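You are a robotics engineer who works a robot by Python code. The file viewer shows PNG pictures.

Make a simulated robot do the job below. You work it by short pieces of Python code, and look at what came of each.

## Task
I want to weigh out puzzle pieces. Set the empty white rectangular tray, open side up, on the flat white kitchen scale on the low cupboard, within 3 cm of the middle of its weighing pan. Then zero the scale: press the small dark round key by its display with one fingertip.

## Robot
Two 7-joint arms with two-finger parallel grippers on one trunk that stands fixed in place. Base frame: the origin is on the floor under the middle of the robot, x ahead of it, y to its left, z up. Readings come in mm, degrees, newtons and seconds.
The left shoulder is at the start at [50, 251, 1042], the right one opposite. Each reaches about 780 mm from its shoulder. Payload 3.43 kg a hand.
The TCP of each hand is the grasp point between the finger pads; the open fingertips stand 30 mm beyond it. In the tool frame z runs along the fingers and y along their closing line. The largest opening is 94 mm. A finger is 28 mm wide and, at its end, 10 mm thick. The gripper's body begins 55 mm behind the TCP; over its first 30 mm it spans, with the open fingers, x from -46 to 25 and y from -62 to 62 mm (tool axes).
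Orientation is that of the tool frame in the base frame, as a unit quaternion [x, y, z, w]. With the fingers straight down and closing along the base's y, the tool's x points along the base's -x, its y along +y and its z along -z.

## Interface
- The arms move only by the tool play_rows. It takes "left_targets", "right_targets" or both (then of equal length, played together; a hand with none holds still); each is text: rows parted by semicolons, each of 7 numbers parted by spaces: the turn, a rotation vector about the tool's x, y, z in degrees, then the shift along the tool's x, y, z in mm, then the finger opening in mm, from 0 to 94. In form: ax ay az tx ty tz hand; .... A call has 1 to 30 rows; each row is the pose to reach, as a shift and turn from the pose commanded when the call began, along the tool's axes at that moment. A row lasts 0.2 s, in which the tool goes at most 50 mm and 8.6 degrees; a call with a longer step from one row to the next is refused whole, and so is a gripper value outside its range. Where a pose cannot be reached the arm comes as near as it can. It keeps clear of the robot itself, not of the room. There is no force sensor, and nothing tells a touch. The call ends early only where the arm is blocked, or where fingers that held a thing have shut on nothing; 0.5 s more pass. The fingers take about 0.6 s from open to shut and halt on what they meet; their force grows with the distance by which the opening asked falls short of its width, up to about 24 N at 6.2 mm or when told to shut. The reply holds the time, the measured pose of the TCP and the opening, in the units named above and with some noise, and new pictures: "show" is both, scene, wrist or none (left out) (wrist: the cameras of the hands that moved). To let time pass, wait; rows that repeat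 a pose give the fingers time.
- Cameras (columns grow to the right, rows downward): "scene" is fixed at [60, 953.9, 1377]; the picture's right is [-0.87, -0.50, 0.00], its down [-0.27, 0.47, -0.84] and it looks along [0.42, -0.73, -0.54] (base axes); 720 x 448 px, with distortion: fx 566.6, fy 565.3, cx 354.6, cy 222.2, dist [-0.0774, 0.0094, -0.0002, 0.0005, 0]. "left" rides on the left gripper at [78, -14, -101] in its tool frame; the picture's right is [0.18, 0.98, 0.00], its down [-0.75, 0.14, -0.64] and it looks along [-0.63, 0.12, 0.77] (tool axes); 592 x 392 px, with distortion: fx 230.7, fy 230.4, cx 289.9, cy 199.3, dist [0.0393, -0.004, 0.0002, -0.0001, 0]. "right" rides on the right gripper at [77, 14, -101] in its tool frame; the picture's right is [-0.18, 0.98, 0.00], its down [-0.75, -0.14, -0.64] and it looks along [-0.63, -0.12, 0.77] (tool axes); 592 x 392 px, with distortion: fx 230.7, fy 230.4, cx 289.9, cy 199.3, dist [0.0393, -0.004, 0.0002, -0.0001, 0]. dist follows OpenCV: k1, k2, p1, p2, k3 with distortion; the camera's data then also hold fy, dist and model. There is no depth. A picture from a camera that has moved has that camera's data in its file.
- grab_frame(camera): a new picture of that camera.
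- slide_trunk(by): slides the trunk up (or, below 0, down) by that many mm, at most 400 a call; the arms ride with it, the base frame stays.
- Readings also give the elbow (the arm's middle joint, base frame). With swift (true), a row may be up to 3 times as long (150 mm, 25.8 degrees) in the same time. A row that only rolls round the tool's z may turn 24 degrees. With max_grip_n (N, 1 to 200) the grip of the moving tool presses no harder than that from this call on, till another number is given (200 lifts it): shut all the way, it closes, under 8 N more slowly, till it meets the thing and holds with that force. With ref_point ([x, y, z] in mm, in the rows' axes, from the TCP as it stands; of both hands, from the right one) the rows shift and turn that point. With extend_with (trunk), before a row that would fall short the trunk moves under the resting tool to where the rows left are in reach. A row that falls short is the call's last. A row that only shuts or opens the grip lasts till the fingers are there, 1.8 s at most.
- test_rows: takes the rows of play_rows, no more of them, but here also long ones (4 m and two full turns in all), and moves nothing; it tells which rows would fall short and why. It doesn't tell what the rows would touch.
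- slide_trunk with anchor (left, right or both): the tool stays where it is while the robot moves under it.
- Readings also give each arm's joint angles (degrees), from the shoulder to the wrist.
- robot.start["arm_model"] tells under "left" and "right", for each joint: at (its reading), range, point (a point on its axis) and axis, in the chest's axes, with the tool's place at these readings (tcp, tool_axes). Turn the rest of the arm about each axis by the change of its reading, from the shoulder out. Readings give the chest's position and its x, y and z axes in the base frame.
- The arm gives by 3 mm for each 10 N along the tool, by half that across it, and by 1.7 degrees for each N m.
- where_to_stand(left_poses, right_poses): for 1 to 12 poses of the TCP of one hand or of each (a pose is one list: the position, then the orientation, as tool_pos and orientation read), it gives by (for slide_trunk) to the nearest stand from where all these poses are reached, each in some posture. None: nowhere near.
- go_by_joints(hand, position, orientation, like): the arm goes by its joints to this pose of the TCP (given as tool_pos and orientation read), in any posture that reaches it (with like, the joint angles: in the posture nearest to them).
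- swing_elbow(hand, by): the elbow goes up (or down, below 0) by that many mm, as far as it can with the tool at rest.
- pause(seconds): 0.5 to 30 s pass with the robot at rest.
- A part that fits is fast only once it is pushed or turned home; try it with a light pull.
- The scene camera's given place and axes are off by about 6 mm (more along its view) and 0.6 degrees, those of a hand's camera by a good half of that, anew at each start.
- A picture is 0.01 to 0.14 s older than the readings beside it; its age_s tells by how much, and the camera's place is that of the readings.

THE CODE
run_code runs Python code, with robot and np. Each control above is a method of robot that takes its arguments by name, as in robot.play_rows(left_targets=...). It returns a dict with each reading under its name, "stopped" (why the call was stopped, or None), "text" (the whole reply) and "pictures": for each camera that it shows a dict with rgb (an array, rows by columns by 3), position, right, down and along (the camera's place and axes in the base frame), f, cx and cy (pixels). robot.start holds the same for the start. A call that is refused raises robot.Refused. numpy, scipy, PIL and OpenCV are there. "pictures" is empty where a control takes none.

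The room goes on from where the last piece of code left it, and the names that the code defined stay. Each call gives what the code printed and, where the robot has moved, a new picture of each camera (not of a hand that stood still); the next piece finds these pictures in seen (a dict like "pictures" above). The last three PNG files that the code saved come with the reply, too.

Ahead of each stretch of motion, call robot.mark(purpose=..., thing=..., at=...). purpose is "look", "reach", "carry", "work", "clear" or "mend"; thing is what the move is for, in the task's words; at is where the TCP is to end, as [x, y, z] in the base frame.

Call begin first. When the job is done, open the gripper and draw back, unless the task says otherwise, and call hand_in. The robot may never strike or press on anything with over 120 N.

Request:
begin()

```text
The code runs in /workdir/runs/start0.
time: 0.0
left_tool_pos: [299.6, 354.9, 1108.3]
left_orientation: [-0.001, 1.0, -0.001, -0.001]
left_width: 93.6
left_joint angles: [6.5, 128.9, 21.9, 108.8, 136.7, -99.8, 28.7]
left_elbow: [45.1, 477.8, 1236.4]
right_tool_pos: [340.1, 27.1, 1089.9]
right_orientation: [-0.001, 1.0, 0.0, 0.0]
right_width: 94.0
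right_joint angles: [118.0, 2.5, -75.7, 82.4, -63.1, 107.3, -92.4]
right_elbow: [309.6, -245.5, 1185.1]
trunk travel left (down, up): [-257.0, 174.0]
chest position: [0.1, 1.3, 1041.1]
chest axes: [[1.0, 0.0004, 0.0], [-0.0004, 1.0, 0.0], [0.0, 0.0, 1.0]]
at 0 s; pictures: scene, right, left
```

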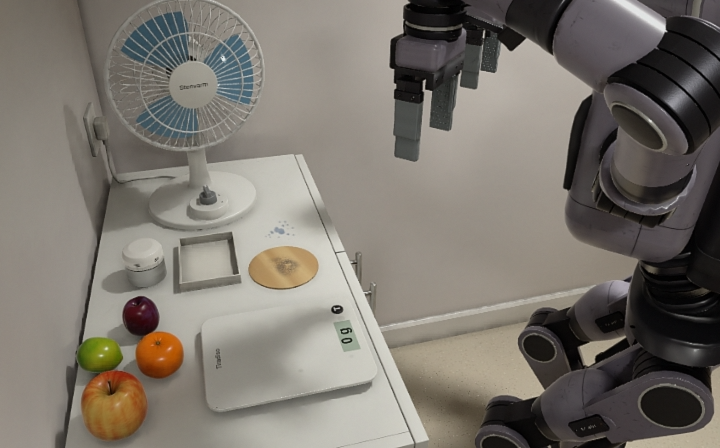

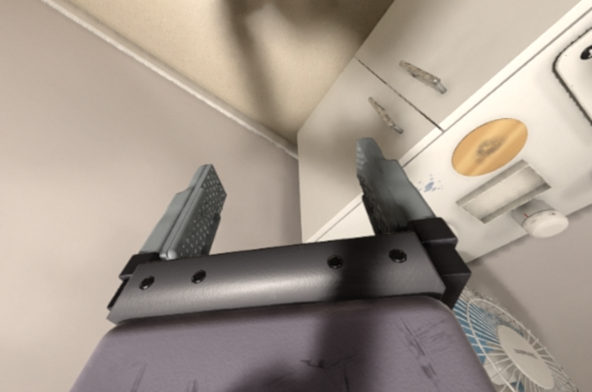

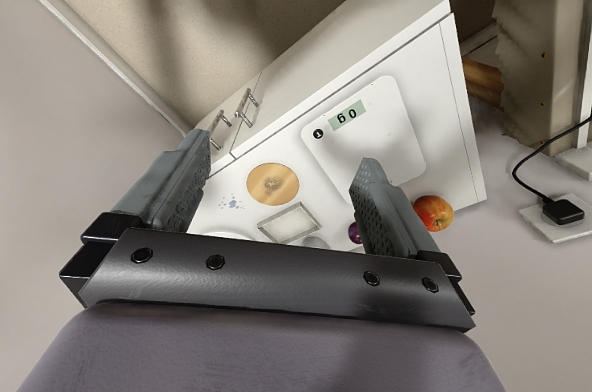

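```python
import cv2, numpy as np
from PIL import Image
S=robot.start
print(S.keys())
for k,p in S['pictures'].items():
    print(k,{a:(b if a!='rgb' else b.shape) for a,b in p.items()})
print(S['arm_model'])
def crop(p,box,sc,name):
    im=Image.fromarray(p['rgb'].astype(np.uint8)).crop(box)
    im=im.resize((im.width*sc,im.height*sc),Image.BICUBIC); im.save(name)
P0=S['pictures']
crop(P0['scene'],(100,200,400,440),4,'a.png')
crop(P0['left'],(210,60,470,260),5,'b.png')
crop(P0['right'],(400,20,592,260),5,'c.png')
```

```text
dict_keys(['stopped', 'text', 'time', 'left_tool_pos', 'left_orientation', 'left_width', 'left_joint angles', 'left_elbow', 'right_tool_pos', 'right_orientation', 'right_width', 'right_joint angles', 'right_elbow', 'trunk travel left (down, up)', 'chest position', 'chest axes', 'pictures', 'arm_model'])
scene {'position': array([  60. ,  953.9, 1377. ]), 'right': array([-0.8657, -0.5005,  0.    ]), 'down': array([-0.2718,  0.4701, -0.8397]), 'along': array([ 0.4203, -0.7269, -0.5431]), 'f': 566.6, 'cx': 354.6, 'cy': 222.2, 'fy': 565.3, 'dist': array([-0.0774,  0.0094, -0.0002,  0.0005,  0.    ]), 'model': 'radial', 'age_s': 0.131, 'rgb': (448, 720, 3)}
right {'position': array([ 262.1,   41. , 1191.3]), 'right': array([0.1816, 0.9834, 0.0018]), 'down': array([ 0.7546, -0.1406,  0.6409]), 'along': array([ 0.6305, -0.1151, -0.7676]), 'f': 230.7, 'cx': 289.9, 'cy': 199.3, 'fy': 230.4, 'dist': array([ 0.0393, -0.004 ,  0.0002, -0.0001,  0.    ]), 'model': 'radial', 'age_s': 0.1, 'rgb': (392, 592, 3)}
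left {'position': array([ 222.8,  341.5, 1209.9]), 'right': array([-0.186 ,  0.9826, -0.    ]), 'down': array([0.7514, 0.1422, 0.6443]), 'along': array([ 0.6331,  0.1199, -0.7647]), 'f': 230.7, 'cx': 289.9, 'cy': 199.3, 'fy': 230.4, 'dist': array([ 0.0393, -0.004 ,  0.0002, -0.0001,  0.    ]), 'model': 'radial', 'age_s': 0.106, 'rgb': (392, 592, 3)}
{'left': {'at': [6.46, 128.88, 21.88, 108.82, 136.69, -99.79, 28.7], 'range': [[-66.0, 170.0], [-23.0, 147.0], [-147.0, 147.0], [2.0, 144.0], [-164.0, 164.0], [-115.0, 115.0], [-172.0, 172.0]], 'point': [[50.0, 186.7, 0.0], [50.0, 251.1, 0.0], [43.7, 320.6, 55.7], [46.8, 478.1, 193.5], [130.9, 447.8, 223.5], [300.2, 355.3, 256.9], [300.2, 355.3, 201.9]], 'axis': [[0.0, -1.0, 0.0], [0.9936, 0.0, 0.1126], [0.0706, -0.7785, -0.6236], [0.4516, 0.5824, -0.6759], [-0.8647, 0.4726, -0.1705], [-0.4796, -0.8775, 0.0], [-0.0004, 0.0002, 1.0]], 'slides': [False, False, False, False, False, False, False], 'tcp': [300.3, 355.2, 66.9], 'tool_axes': [[-1.0, -0.0008, -0.0004], [-0.0008, 1.0, -0.0002], [0.0004, -0.0002, -1.0]]}, 'right': {'at': [117.96, 2.51, -75.72, 82.38, -63.07, 107.27, -92.42], 'range': [[-66.0, 170.0], [-23.0, 147.0], [-147.0, 147.0], [2.0, 144.0], [-164.0, 164.0], [-115.0, 115.0], [-172.0, 172.0]], 'point': [[50.0, -186.7, 0.0], [50.0, -251.1, 0.0], [128.8, -255.0, 41.8], [311.1, -244.8, 144.1], [332.4, -160.3, 180.2], [340.2, 26.5, 238.5], [340.2, 26.5, 183.5]], 'axis': [[0.0, -1.0, 0.0], [0.4688, 0.0, -0.8833], [0.8824, -0.0438, 0.4684], [-0.4639, -0.2463, 0.851], [0.0396, 0.9538, 0.2977], [-0.9991, 0.0416, -0.0003], [0.0003, 0.0008, -1.0]], 'slides': [False, False, False, False, False, False, False], 'tcp': [340.2, 26.6, 48.5], 'tool_axes': [[-1.0, -0.0006, -0.0003], [-0.0006, 1.0, 0.0008], [0.0003, 0.0008, -1.0]]}}
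at 0 s; pictures: a.png, b.png, c.png
```

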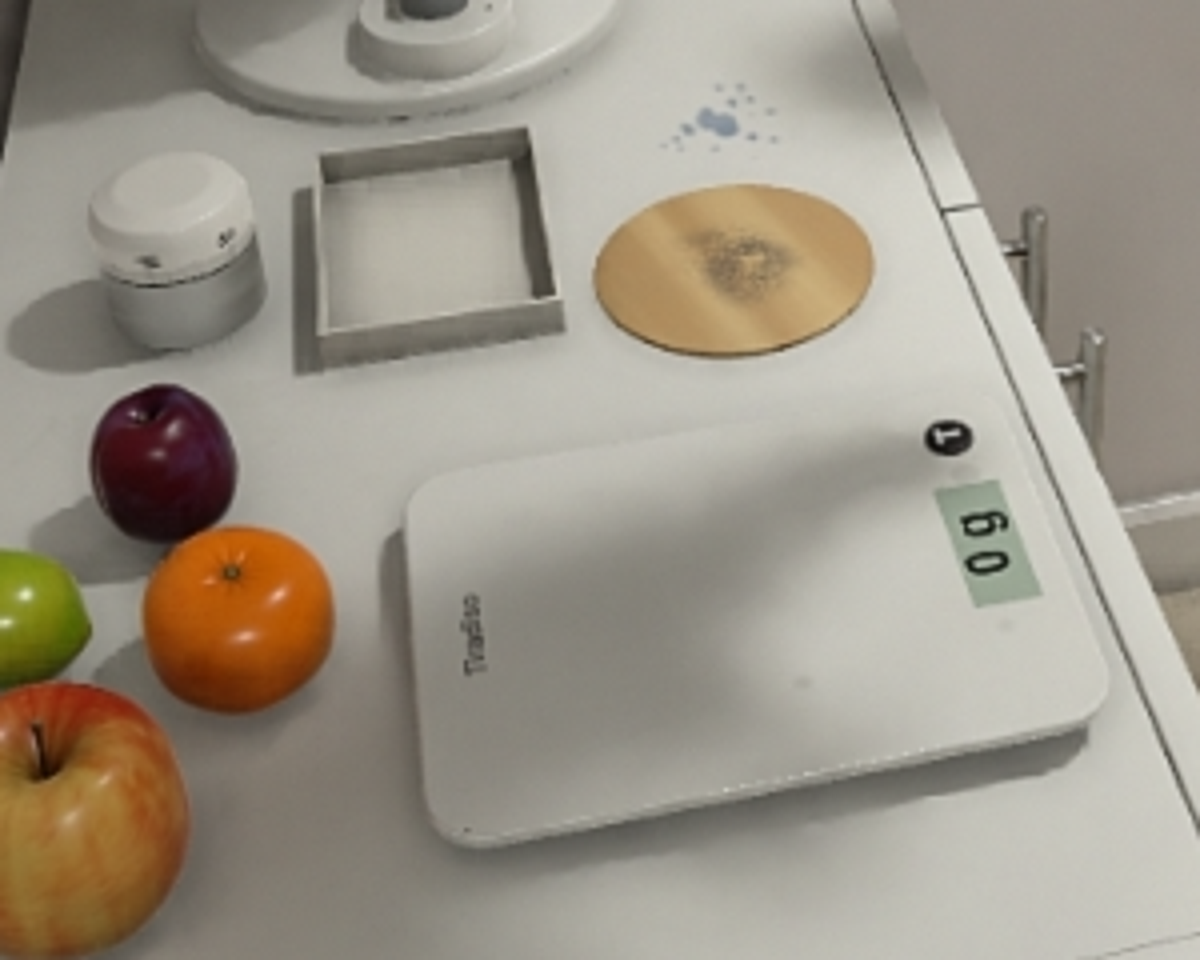

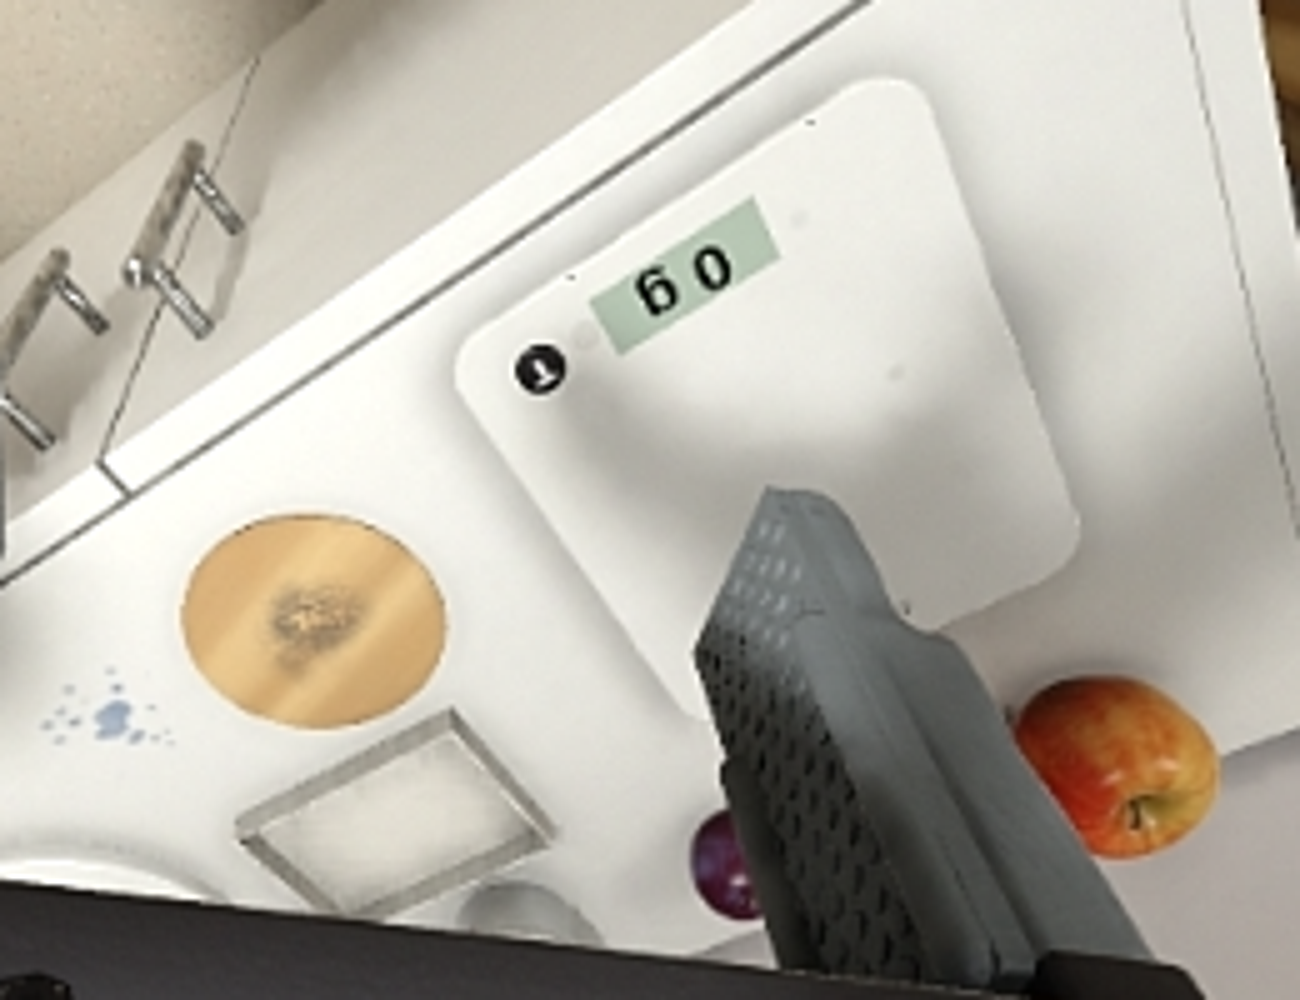

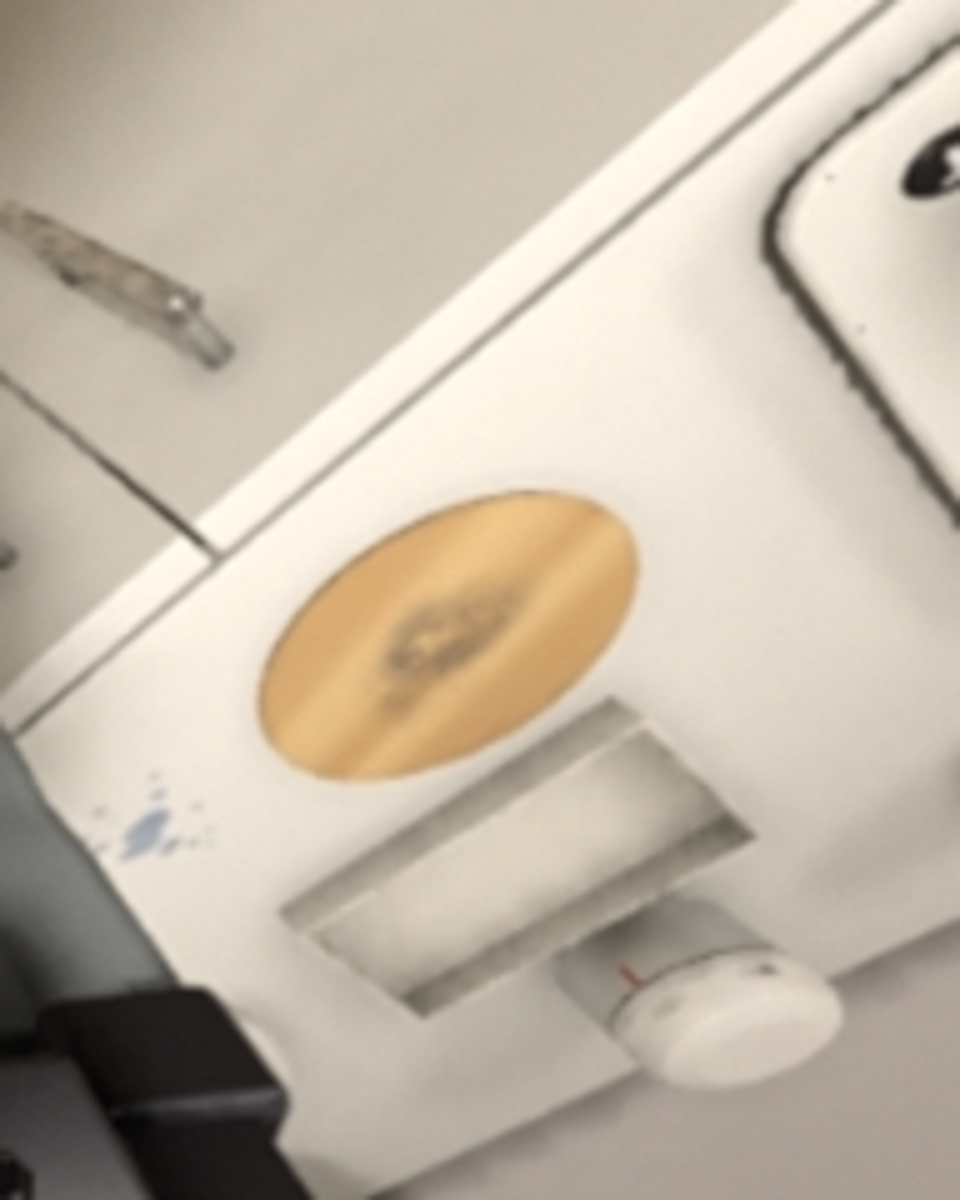

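```python
def ray(p,uv):
    K=np.array([[p['f'],0,p['cx']],[0,p['fy'],p['cy']],[0,0,1.]])
    n=cv2.undistortPointsIter(np.array([[uv]],float),K,np.array(p['dist'],float),None,None,(3,100,1e-9))[0,0]
    d=n[0]*p['right']+n[1]*p['down']+p['along']
    return np.array(p['position'],float),d/np.linalg.norm(d)
def proj(p,X):
    X=np.atleast_2d(X)-p['position']
    c=np.stack([X@p['right'],X@p['down'],X@p['along']],1)
    K=np.array([[p['f'],0,p['cx']],[0,p['fy'],p['cy']],[0,0,1.]])
    return cv2.projectPoints(c,np.zeros(3),np.zeros(3),K,np.array(p['dist'],float))[0][:,0]
def tri(rs):
    A=np.zeros((3,3));b=np.zeros(3)
    for o,d in rs:
        M=np.eye(3)-np.outer(d,d);A+=M;b+=M@o
    X=np.linalg.solve(A,b)
    return X,[round(float(np.linalg.norm(np.cross(X-o,d))),1) for o,d in rs]
def onz(r,z):
    o,d=r;return o+d*(z-o[2])/d[2]
def un(xy,o,s): return ((xy[0]+.5)/s-.5+o[0],(xy[1]+.5)/s-.5+o[1])
sc=lambda *xy: ray(P0['scene'],un(xy,(100,200),4))
le=lambda *xy: ray(P0['left'],un(xy,(210,60),5))
ri=lambda *xy: ray(P0['right'],un(xy,(400,20),5))
np.set_printoptions(precision=1,suppress=True)
F={'key':[sc(948,437),le(540,369)],
'stain':[sc(718,122),le(114,718),ri(146,833)],
'coaster':[sc(735,268),le(314,621),ri(448,636)],
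'gap':[sc(944,211),le(130,495),ri(218,560)],
'A':[sc(528,127),le(238,836),ri(305,935)],
'B':[sc(558,297),le(448,718),ri(645,720)],
'C':[sc(320,335),le(555,840),ri(757,838)],
'D':[sc(318,155),ri(422,1020)],
'Bb':[sc(565,330),le(453,707),ri(613,696)],
'd1':[sc(935,489),le(620,355)],'d2':[sc(997,479),le(589,301)],'d3':[sc(1042,596),le(754,196)],'d4':[sc(975,607),le(781,257)],
'spot':[sc(803,683),le(897,373)],
'timer':[sc(172,195),ri(735,1040)]}
for k,v in F.items(): print(k,*tri(v))
crop(P0['scene'],(160,220,260,305),11,'a.png')
crop(P0['left'],(245,190,335,255),12,'b.png')
crop(P0['scene'],(190,285,390,425),6,'c.png')
```

```text
key [392.  424.  818.2] [4.9, 4.9]
stain [606.8 275.5 797.5] [6.4, 4.1, 2.4]
coaster [531.8 362.1 799.1] [7.9, 5.1, 3.4]
gap [484.7 277.6 794.7] [4.8, 3.9, 1.0]
A [661.5 341.4 814. ] [6.7, 5.3, 1.7]
B [568.9 429.5 813.5] [8.4, 8.2, 1.0]
C [636.3 497.1 813.8] [6.6, 6.2, 0.8]
D [727.6 406.9 816.6] [4.3, 4.3]
Bb [569.  431.1 799. ] [6.1, 4.1, 2.0]
d1 [381.3 450.3 818.7] [4.8, 4.8]
d2 [365.1 434.1 818.2] [4.9, 4.9]
d3 [322.4 476.3 818.7] [4.9, 4.9]
d4 [339.1 492.5 819. ] [5.0, 5.0]
spot [370.1 549.5 818.6] [4.8, 4.8]
timer [714.  494.  854.4] [3.5, 3.5]
at 0 s; pictures: a.png, b.png, c.png
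```

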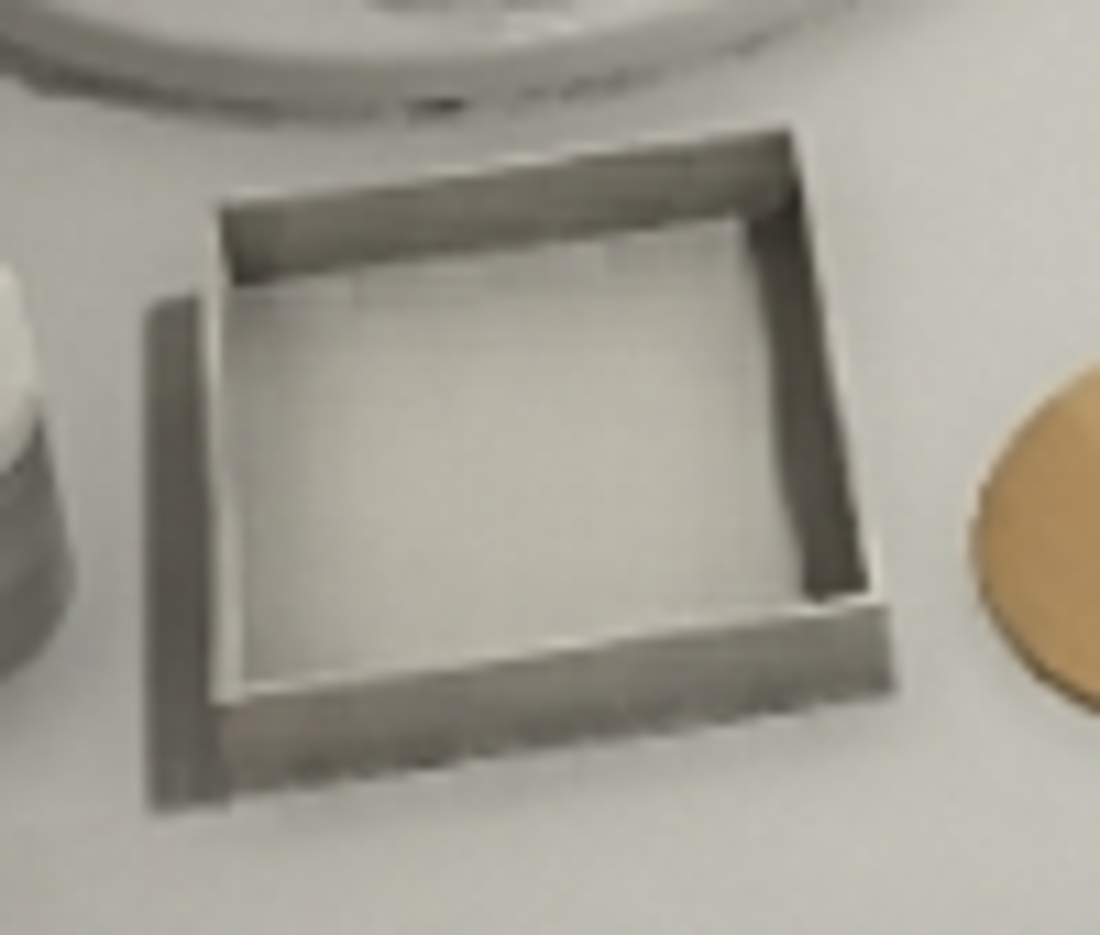

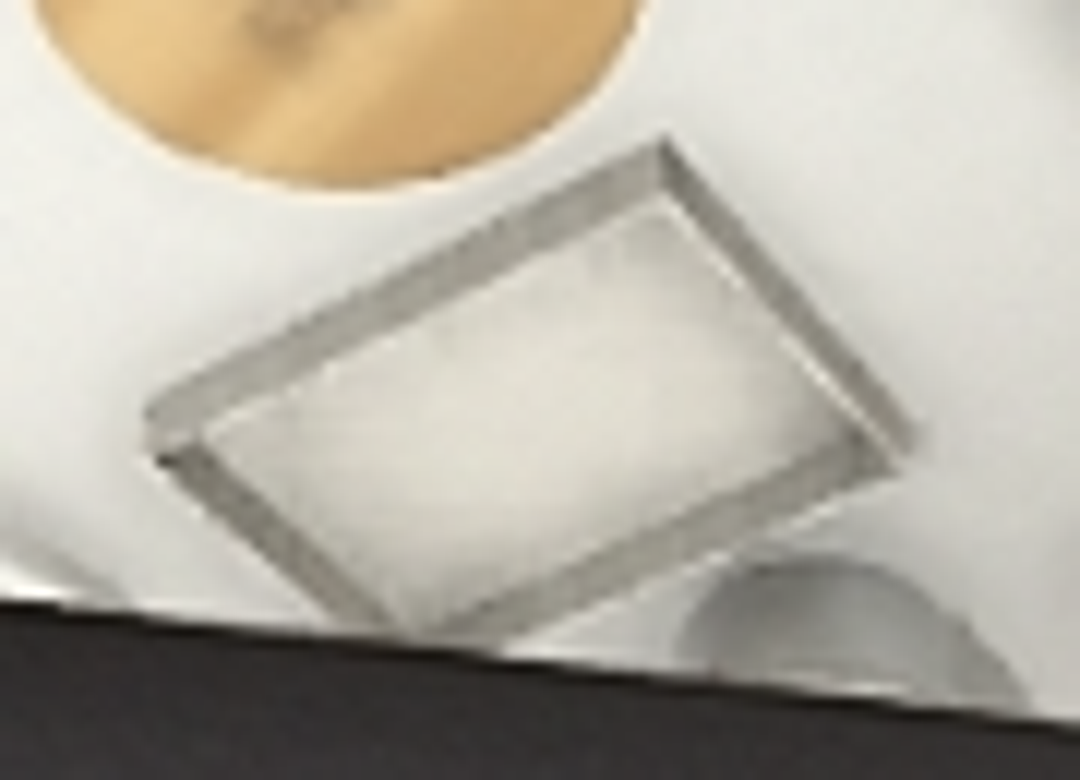

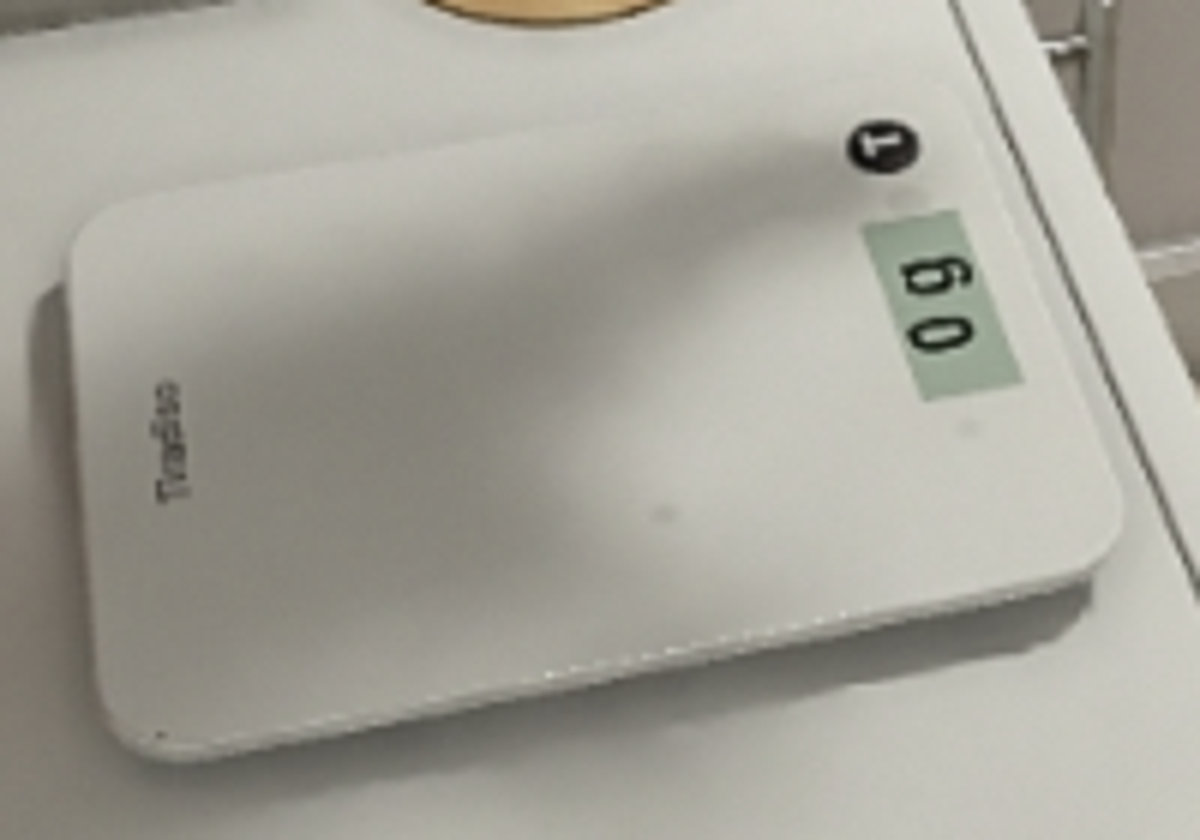

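```python
from scipy.spatial.transform import Rotation as R
from scipy.optimize import least_squares
def corr(p,c):
    q=dict(p);M=np.stack([p['right'],p['down'],p['along']],1)
    M2=M@R.from_rotvec(np.radians(c[3:])).as_matrix()
    q['position']=p['position']+M@c[:3];q['right'],q['down'],q['along']=M2.T
    return q
s4=lambda *xy:('scene',P0['scene'],un(xy,(100,200),4))
s11=lambda *xy:('scene',P0['scene'],un(xy,(160,220),11))
s6=lambda *xy:('scene',P0['scene'],un(xy,(190,285),6))
l5=lambda *xy:('left',P0['left'],un(xy,(210,60),5))
l12=lambda *xy:('left',P0['left'],un(xy,(245,190),12))
r5=lambda *xy:('right',P0['right'],un(xy,(400,20),5))
OBS={'key':[s6(884,146),l5(540,369)],
'stain':[s4(718,122),l5(114,718),r5(146,833)],
'st2':[s4(741,88),l5(111,671),r5(155,777)],
'st3':[s4(731,102),l5(117,687),r5(157,795)],
'gap':[s4(944,211),l5(130,495),r5(218,560)],
'gap2':[s4(979,206),l5(101,460),r5(197,524)],
'A':[s11(795,125),l12(148,458),r5(302,936)],
'B':[s11(880,600),l12(660,192),r5(645,720)],
'C':[s11(220,700),l12(903,473),r5(759,838)],
'D':[s11(211,203),r5(422,1021)],
'Bb':[s11(895,690),l12(665,133),r5(613,696)],
'Ab':[l12(143,412),r5(277,912)],
'Cb':[s11(228,797),l12(920,432)],
'd1':[s6(861,224),l5(620,355)],'d2':[s6(958,209),l5(589,301)],'d3':[s6(1024,384),l5(754,196)],'d4':[s6(924,402),l5(781,257)],
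'spot':[s6(664,514),l5(897,373)],'spot2':[s6(967,428),l5(798,218)]}
groups={'top':['stain','st2','st3','gap','gap2','Bb','Ab','Cb'],'rim':list('ABCD'),'pan':['d1','d2','d3','d4','spot','spot2']}
def BA():
    names=list(OBS);cams=['scene','left','right']
    X0=np.array([tri([ray(p,uv) for c,p,uv in OBS[n]])[0] for n in names])
    def res(x):
        C=dict(zip(cams,x[:18].reshape(3,6)));X=dict(zip(names,x[18:].reshape(-1,3)))
        r=[C['scene']/[3.5,3.5,6,.35,.35,.35],C['left']/[2,2,3,.2,.2,.2],C['right']/[2,2,3,.2,.2,.2]]
        for n in names:
            for c,p,uv in OBS[n]: r.append((proj(corr(p,C[c]),X[n])[0]-uv)/0.5)
        for g in groups.values():
            z=np.array([X[n][2] for n in g]);r.append((z-z.mean())/0.5)
        return np.concatenate(r)
    o=least_squares(res,np.r_[np.zeros(18),X0.ravel()],loss='soft_l1')
    C=dict(zip(cams,o.x[:18].reshape(3,6)));X=dict(zip(names,o.x[18:].reshape(-1,3)))
    sd=np.sqrt(np.diag(np.linalg.inv(o.jac.T@o.jac)))[18:].reshape(-1,3)
    print('cost',o.cost)
    for c in cams: print(c,np.round(C[c],2).tolist())
    for i,n in enumerate(names): print(n,X[n],sd[i],[round(float(np.linalg.norm(proj(corr(p,C[c]),X[n])[0]-uv)),1) for c,p,uv in OBS[n]])
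    return C,X
C,X=BA()
def ortho(p,z,ctr,half,res,name,marks=()):
    # image up = base +x, image left = base +y
    n=int(2*half/res)
    xs=ctr[0]+half-(np.arange(n)+.5)*res; ys=ctr[1]+half-(np.arange(n)+.5)*res
    G=np.stack([np.repeat(xs,n),np.tile(ys,n),np.full(n*n,z)],1)
    uv=proj(p,G).reshape(n,n,2).astype(np.float32)
    im=cv2.remap(p['rgb'].astype(np.uint8),uv[...,0],uv[...,1],cv2.INTER_CUBIC)
    for m in marks: cv2.drawMarker(im,(int((ctr[1]+half-m[1])/res),int((ctr[0]+half-m[0])/res)),(255,0,0),0,12,1)
    Image.fromarray(im).save(name)
ortho(corr(P0['scene'],C['scene']),X['d1'][2],(520,480),250,0.5,'a.png')
ortho(corr(P0['left'],C['left']),X['d1'][2],(520,480),250,0.5,'b.png')
```

```text
cost 76.75907153473572
scene [-0.3, -0.81, -2.57, -0.28, 0.6, -0.46]
left [-0.61, 0.16, 1.3, 0.04, -0.03, -0.11]
right [0.25, -0.57, -0.89, 0.07, -0.08, -0.1]
key [387.1 421.8 817.2] [2.7 2.4 4. ] [0.2, 0.2]
stain [600.8 274.2 797.8] [4.1 2.1 4.2] [0.1, 0.1, 0.1]
st2 [574.2 272.5 797.9] [4.2 2.1 4.2] [13.9, 0.6, 0.8]
st3 [583.8 275.3 797.8] [4.4 2.1 4.2] [8.8, 0.7, 0.8]
gap [479.2 275.7 797.5] [3.2 2.2 4.2] [1.8, 0.7, 0.7]
gap2 [465.4 265.6 797.4] [3.1 2.  4.2] [1.1, 0.2, 0.3]
A [656.1 338.9 814.5] [4.4 2.3 4.1] [0.1, 0.1, 0.1]
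B [564.9 428.1 814.5] [3.7 2.5 4.1] [0.1, 0.3, 0.2]
C [631.8 494.2 814.3] [4.2 2.9 4.1] [0.3, 0.1, 0.3]
D [720.9 404.5 814.6] [5.  2.7 4.1] [0.2, 0.1]
Bb [564.  428.7 798. ] [3.7 2.6 4.2] [0.2, 0.3, 0.4]
Ab [657.9 337.7 797.9] [4.8 2.5 4.2] [0.9, 0.4]
Cb [631.  497.5 798. ] [4.5 3.  4.2] [0.4, 1.5]
d1 [377.3 448.1 816.8] [2.5 2.5 3.7] [0.1, 0.1]
d2 [360.4 431.7 816.8] [2.5 2.4 3.8] [0.2, 0.3]
d3 [318.3 474.  816.8] [2.3 2.6 3.7] [0.1, 0.1]
d4 [334.9 490.2 816.8] [2.4 2.6 3.7] [0.1, 0.1]
spot [366.3 547.2 816.7] [2.5 2.9 3.7] [0.1, 0.2]
spot2 [322.6 491.4 816.5] [2.4 2.7 3.7] [0.3, 0.3]
at 0 s; pictures: a.png, b.png
```

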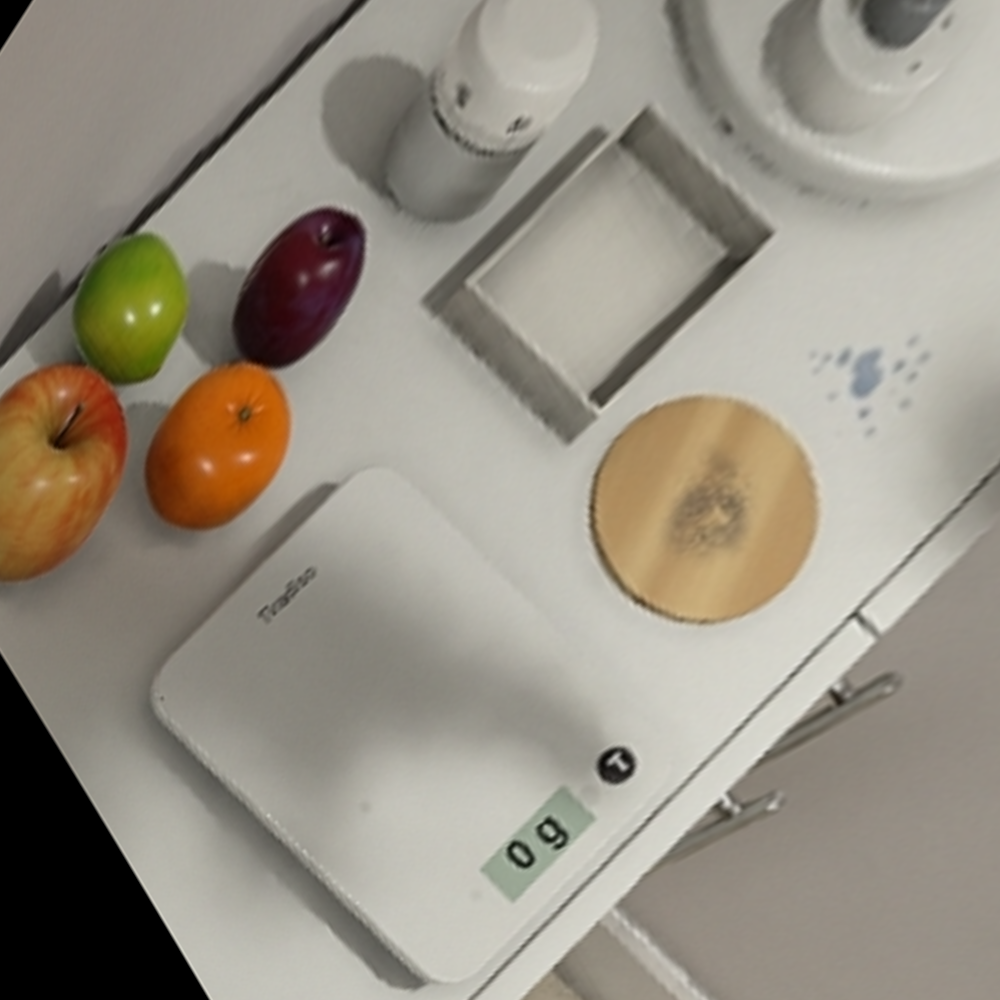

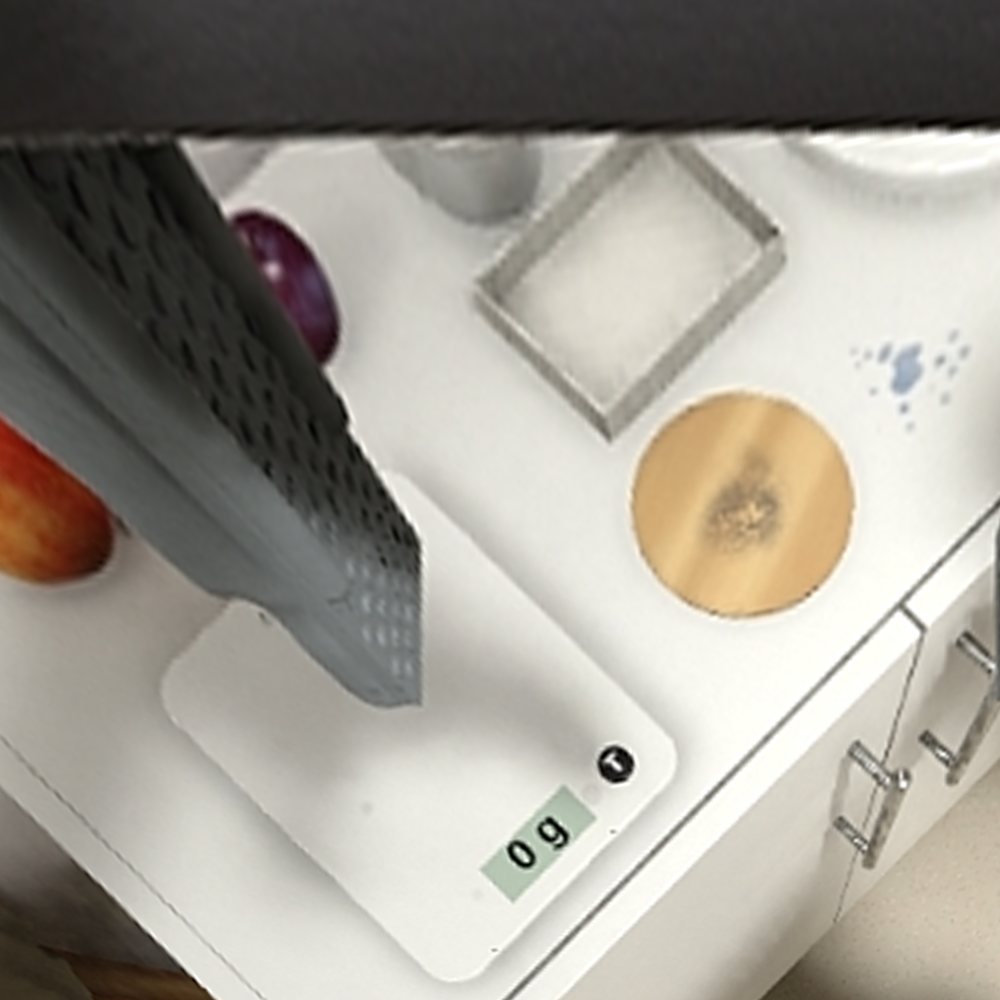

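```python
OBS['st2'][0]=s4(774,139);OBS['st3'][0]=s4(752,136)
C,X=BA()
Pc={k:corr(P0[k],C[k]) for k in C}
print('hub',tri([ray(Pc['scene'],(194,86)),ray(Pc['right'],(519,346))]))
for uv in [(150,208),(256,195),(203,228),(203,172)]: print(onz(ray(Pc['scene'],uv),808))
crop(P0['scene'],(370,0,520,180),6,'a.png')
crop(P0['left'],(80,110,480,310),3,'b.png')
crop(P0['right'],(430,250,592,392),6,'c.png')
```

```text
cost 14.314865371738925
scene [0.6, -0.16, -2.95, -0.16, 0.46, -0.72]
left [-0.69, 0.53, 1.33, 0.03, -0.02, -0.07]
right [0.31, -0.6, -0.73, 0.05, -0.09, -0.04]
key [387.4 421.9 818.1] [2.6 2.4 3.8] [0.0, 0.1]
stain [602.1 274.4 797.8] [4.  2.1 4.1] [0.3, 0.1, 0.2]
st2 [572.7 272.2 797.9] [3.8 2.1 4.1] [0.1, 0.1, 0.1]
st3 [582.5 275.1 797.8] [3.9 2.1 4.1] [0.1, 0.1, 0.1]
gap [479.9 276.  797.4] [3.2 2.2 4.1] [1.1, 0.6, 0.7]
gap2 [466.  265.7 797.4] [3.  2.  4.1] [1.0, 0.3, 0.3]
A [657.5 339.3 814.3] [4.3 2.3 4. ] [0.1, 0.1, 0.1]
B [565.8 428.4 814.3] [3.6 2.5 4. ] [0.1, 0.3, 0.2]
C [632.7 494.6 814.1] [4.1 2.9 4. ] [0.4, 0.1, 0.3]
D [722.5 405.1 814.3] [4.9 2.6 4. ] [0.1, 0.1]
Bb [564.9 429.  797.9] [3.6 2.5 4.1] [0.3, 0.3, 0.3]
Ab [658.6 337.7 797.9] [4.7 2.5 4.1] [0.9, 0.4]
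Cb [631.6 498.2 798. ] [4.4 3.  4.1] [0.3, 1.4]
d1 [377.6 448.2 817.7] [2.5 2.5 3.6] [0.1, 0.1]
d2 [360.8 431.7 817.7] [2.5 2.4 3.6] [0.1, 0.2]
d3 [318.6 473.9 817.7] [2.3 2.5 3.6] [0.1, 0.1]
d4 [335.1 490.2 817.7] [2.4 2.6 3.6] [0.1, 0.1]
spot [366.3 547.2 817.5] [2.5 2.9 3.6] [0.1, 0.1]
spot2 [322.8 491.3 817.5] [2.3 2.6 3.6] [0.3, 0.3]
hub (array([ 729. ,  311.8, 1056.3]), [4.5, 4.5])
[851.1 353.7 808. ]
[707.4 208.4 808. ]
[715.4 352.3 808. ]
[865.3 190.4 808. ]
at 0 s; pictures: a.png, b.png, c.png
```

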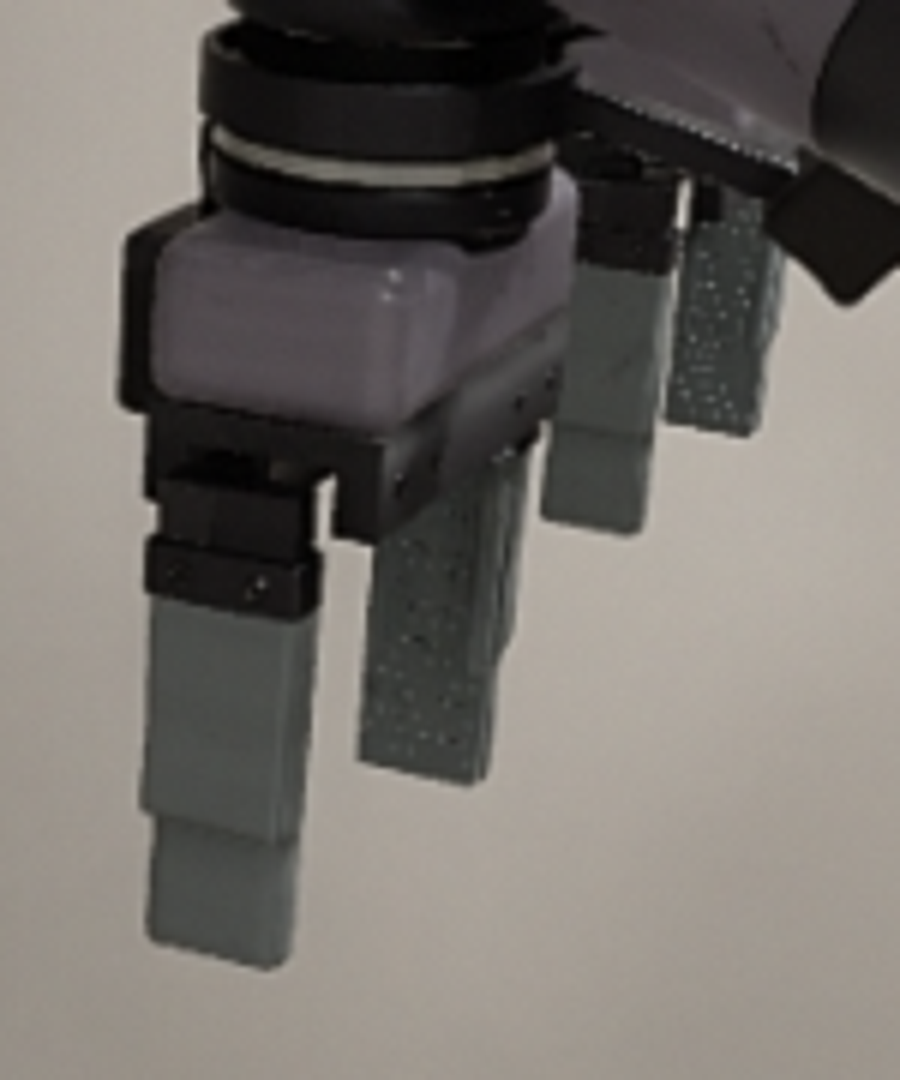

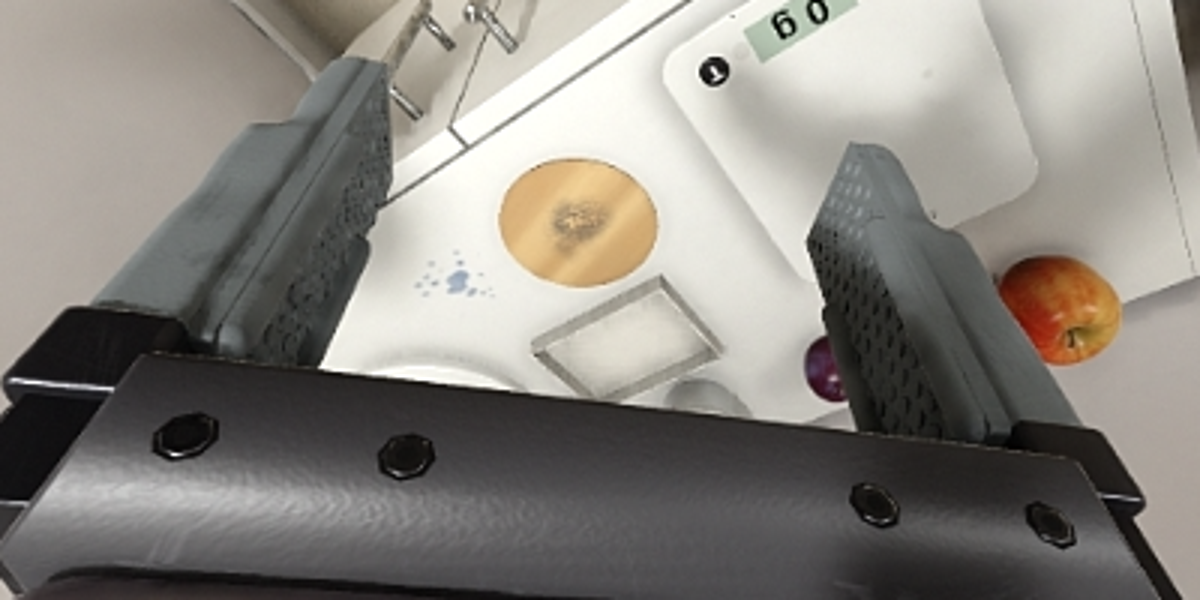

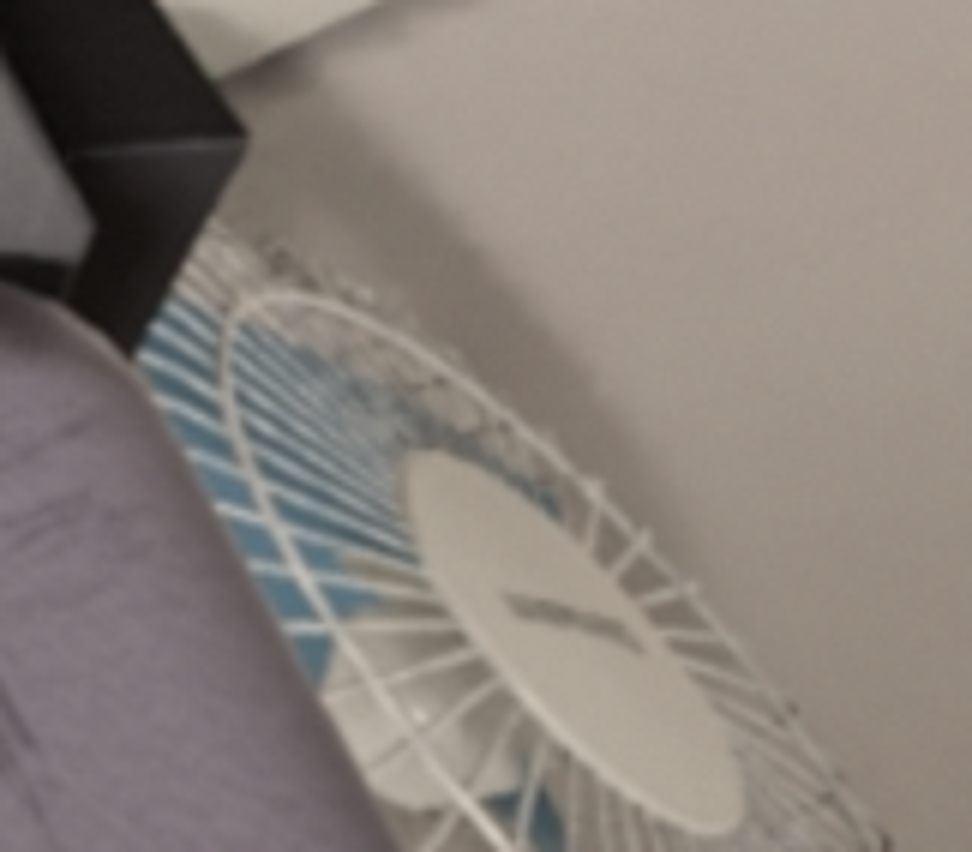

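```python
from scipy.spatial.transform import Slerp
Rd=R.from_quat([0,1,0,0])
def yawR(a): return R.from_euler('z',a,degrees=True)*Rd
cmd={'p':np.array([300.0,355.2,1108.1]),'R':Rd,'w':94.}
def rows(poses):
    out=[]
    for p,r,w in poses:
        rv=(cmd['R'].inv()*r).as_rotvec(degrees=True);t=cmd['R'].inv().apply(np.array(p)-cmd['p'])
        out.append(' '.join('%.2f'%v for v in [*rv,*t,w]))
    return '; '.join(out)
def bez(ctrl,R1,w1,n,start=None,rfrac=1.0):
    p0,R0,w0=start or (cmd['p'],cmd['R'],cmd['w'])
    pts=np.array([p0]+list(ctrl),float)
    u=np.linspace(0,1,400)
    from scipy.special import comb
    k=len(pts)-1
    cur=sum(comb(k,i)*((1-u)**(k-i)*u**i)[:,None]*pts[i] for i in range(k+1))
    L=np.r_[0,np.cumsum(np.linalg.norm(np.diff(cur,axis=0),axis=1))]
    sl=Slerp([0,1],R.concatenate([R0,R1]));out=[]
    for i in range(1,n+1):
        t=i/n;s=0.25*t+0.75*(3*t*t-2*t**3)
        p=np.array([np.interp(s*L[-1],L,cur[:,j]) for j in range(3)])
        out.append((p,sl(min(1,s/rfrac)),w0+(w1-w0)*s))
    return out
def play(poses,**k):
    r=robot.play_rows(left_targets=rows(poses),**k)
    cmd['p'],cmd['R'],cmd['w']=np.array(poses[-1][0],float),poses[-1][1],poses[-1][2]
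    print(r['text']);print('cmd',cmd['p'],np.round(cmd['R'].as_quat(),3).tolist())
    return r
G=(X['A']+X['B'])/2
e=(X['A']-X['B']+X['D']-X['C']);yaw=np.degrees(np.arctan2(e[1],e[0]));print(G,yaw)
pre=np.array([G[0],G[1],872.])
path=bez([[480,375,1085],[G[0],G[1],985],pre],yawR(yaw),30,15,rfrac=.9)
print(robot.test_rows(left_targets=rows(path+[([G[0],G[1],833],yawR(yaw),20),([G[0],G[1],890],yawR(yaw),20),([382,498,890],yawR(yaw),20),([382,498,853],yawR(yaw),20)]))['text'])
```

```text
[611.7 383.8 814.3] -44.560337202157896
left hand would fall short: row 11, 12, 13, 14, 15, 16, 17 (row 11: joint 1, 2 at its end (1 is at the shoulder); short by 18.0 mm and 2.0 degrees; another posture of the arm reaches the last pose; with extend_with the robot looks for a place from which the rows are in reach)
at 0 s; pictures: scene
```

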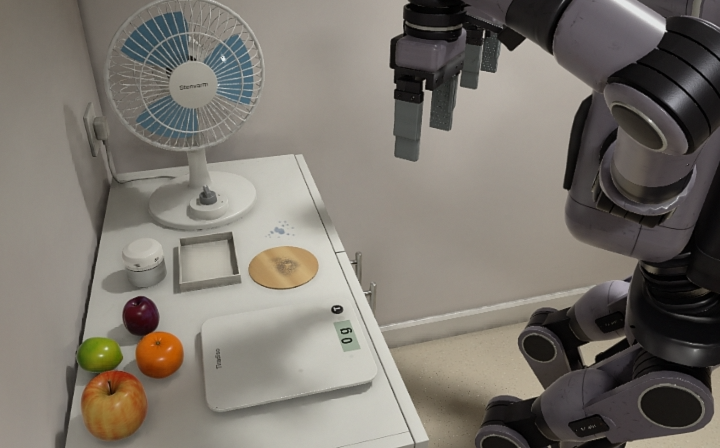

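```python
AM=S['arm_model']['left'];chest=np.array(S['chest position'])
lo,hi=np.array(AM['range']).T
def fk(q,ch=None):
    ch=chest if ch is None else ch
    Rm=np.eye(3);t=np.zeros(3);pts=[]
    for i in range(7):
        p=np.array(AM['point'][i]);a=np.array(AM['axis'][i]);a=a/np.linalg.norm(a)
        pts.append(Rm@p+t+ch)
        Ri=R.from_rotvec(a*np.radians(q[i]-AM['at'][i])).as_matrix()
        t=Rm@(p-Ri@p)+t;Rm=Rm@Ri
    return Rm@np.array(AM['tcp'])+t+ch,R.from_matrix(Rm@np.array(AM['tool_axes']).T),np.array(pts)
def ik(p,r,q0,ch=None,w=0.01):
    def f(q):
        a,b,_=fk(q,ch);return np.r_[a-p,(r.inv()*b).as_rotvec(degrees=True)*4,(q-q0)*w]
    o=least_squares(f,np.clip(q0,lo+2.1,hi-2.1),bounds=(lo+2,hi-2));return o.x,np.linalg.norm(o.fun[:6])
q0=np.array(S['left_joint angles'])
Gs=(X['B']+X['C'])/2
for nm,p,r in [('long',[G[0],G[1],833],yawR(yaw)),('short',[Gs[0],Gs[1],833],yawR(yaw+90))]:
  for dz in (-100,0,100):
    q,e_=ik(np.array(p),r,q0,chest+[0,0,dz]);print(nm,dz,q,round(e_,1),fk(q,chest+[0,0,dz])[2][3])
rng=np.random.default_rng(0)
for i in range(20):
    q,e_=ik(pre,yawR(yaw),rng.uniform(lo,hi))
    if e_<1: print(q,round(e_,1),fk(q)[2][3],np.abs(q-q0).max().round())
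print(robot.where_to_stand(left_poses=[[G[0],G[1],833,*yawR(yaw).as_quat()],[382,498,853,*yawR(yaw).as_quat()]])['text'])
```

```text
long -100 [-64.  145.   49.2  52.2 121.6 -79.5 -36.5] 32.3 [ 282.8  410.7 1040. ]
long 0 [-64.  145.   32.7  63.1 130.3 -59.9 -35.9] 48.5 [ 282.2  414.2 1135.6]
long 100 [-64.  145.   20.9  74.2 133.6 -40.5 -34.6] 88.1 [ 281.1  417.2 1233. ]
short -100 [-64.  145.   38.2  41.1 130.6 -80.8  39.8] 24.7 [ 282.5  413.  1036.9]
short 0 [-64.  145.   21.7  54.6 141.6 -60.6  40.2] 40.4 [ 281.2  417.  1133.1]
short 100 [-64.  145.   11.5  68.  145.8 -40.5  41.2] 80.1 [ 279.9  419.8 1231.3]
[ 104.    21.7 -145.    28.7  -39.6   80.8  131.5] 0.0 [ 326.6  351.6 1093.1] 181.0
[ 104.     5.2  145.    28.7 -146.8  -79.8  -65.7] 0.0 [ 340.7  290.9 1096.6] 284.0
[ 93.5  -0.9  95.6  28.7 -96.5 -90.4 -72.3] 0.0 [ 347.6  267.7 1057.4] 233.0
[  78.    17.1  -14.1   28.8 -162.   106.   126.7] 0.0 [ 333.8  335.2 1000.9] 299.0
[  80.1   21.4  -33.7   28.7   38.  -103.7  -48.8] 0.0 [ 329.9  350.7 1009.1] 107.0
[  78.    17.1  -14.1   28.8 -162.   106.   126.7] 0.0 [ 333.8  335.2 1000.8] 299.0
[  78.    17.1  -14.2   28.7   18.1 -106.   -53.2] 0.0 [ 333.8  335.2 1000.9] 119.0
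[ 104.    21.7 -145.    28.8  -39.6   80.8  131.5] 0.0 [ 326.6  351.6 1093.1] 181.0
[ 85.3   0.7  61.7  28.8 117.4  99.  109.3] 0.0 [ 347.2  273.9 1026.1] 199.0
by: None
at 0 s; pictures: scene
```

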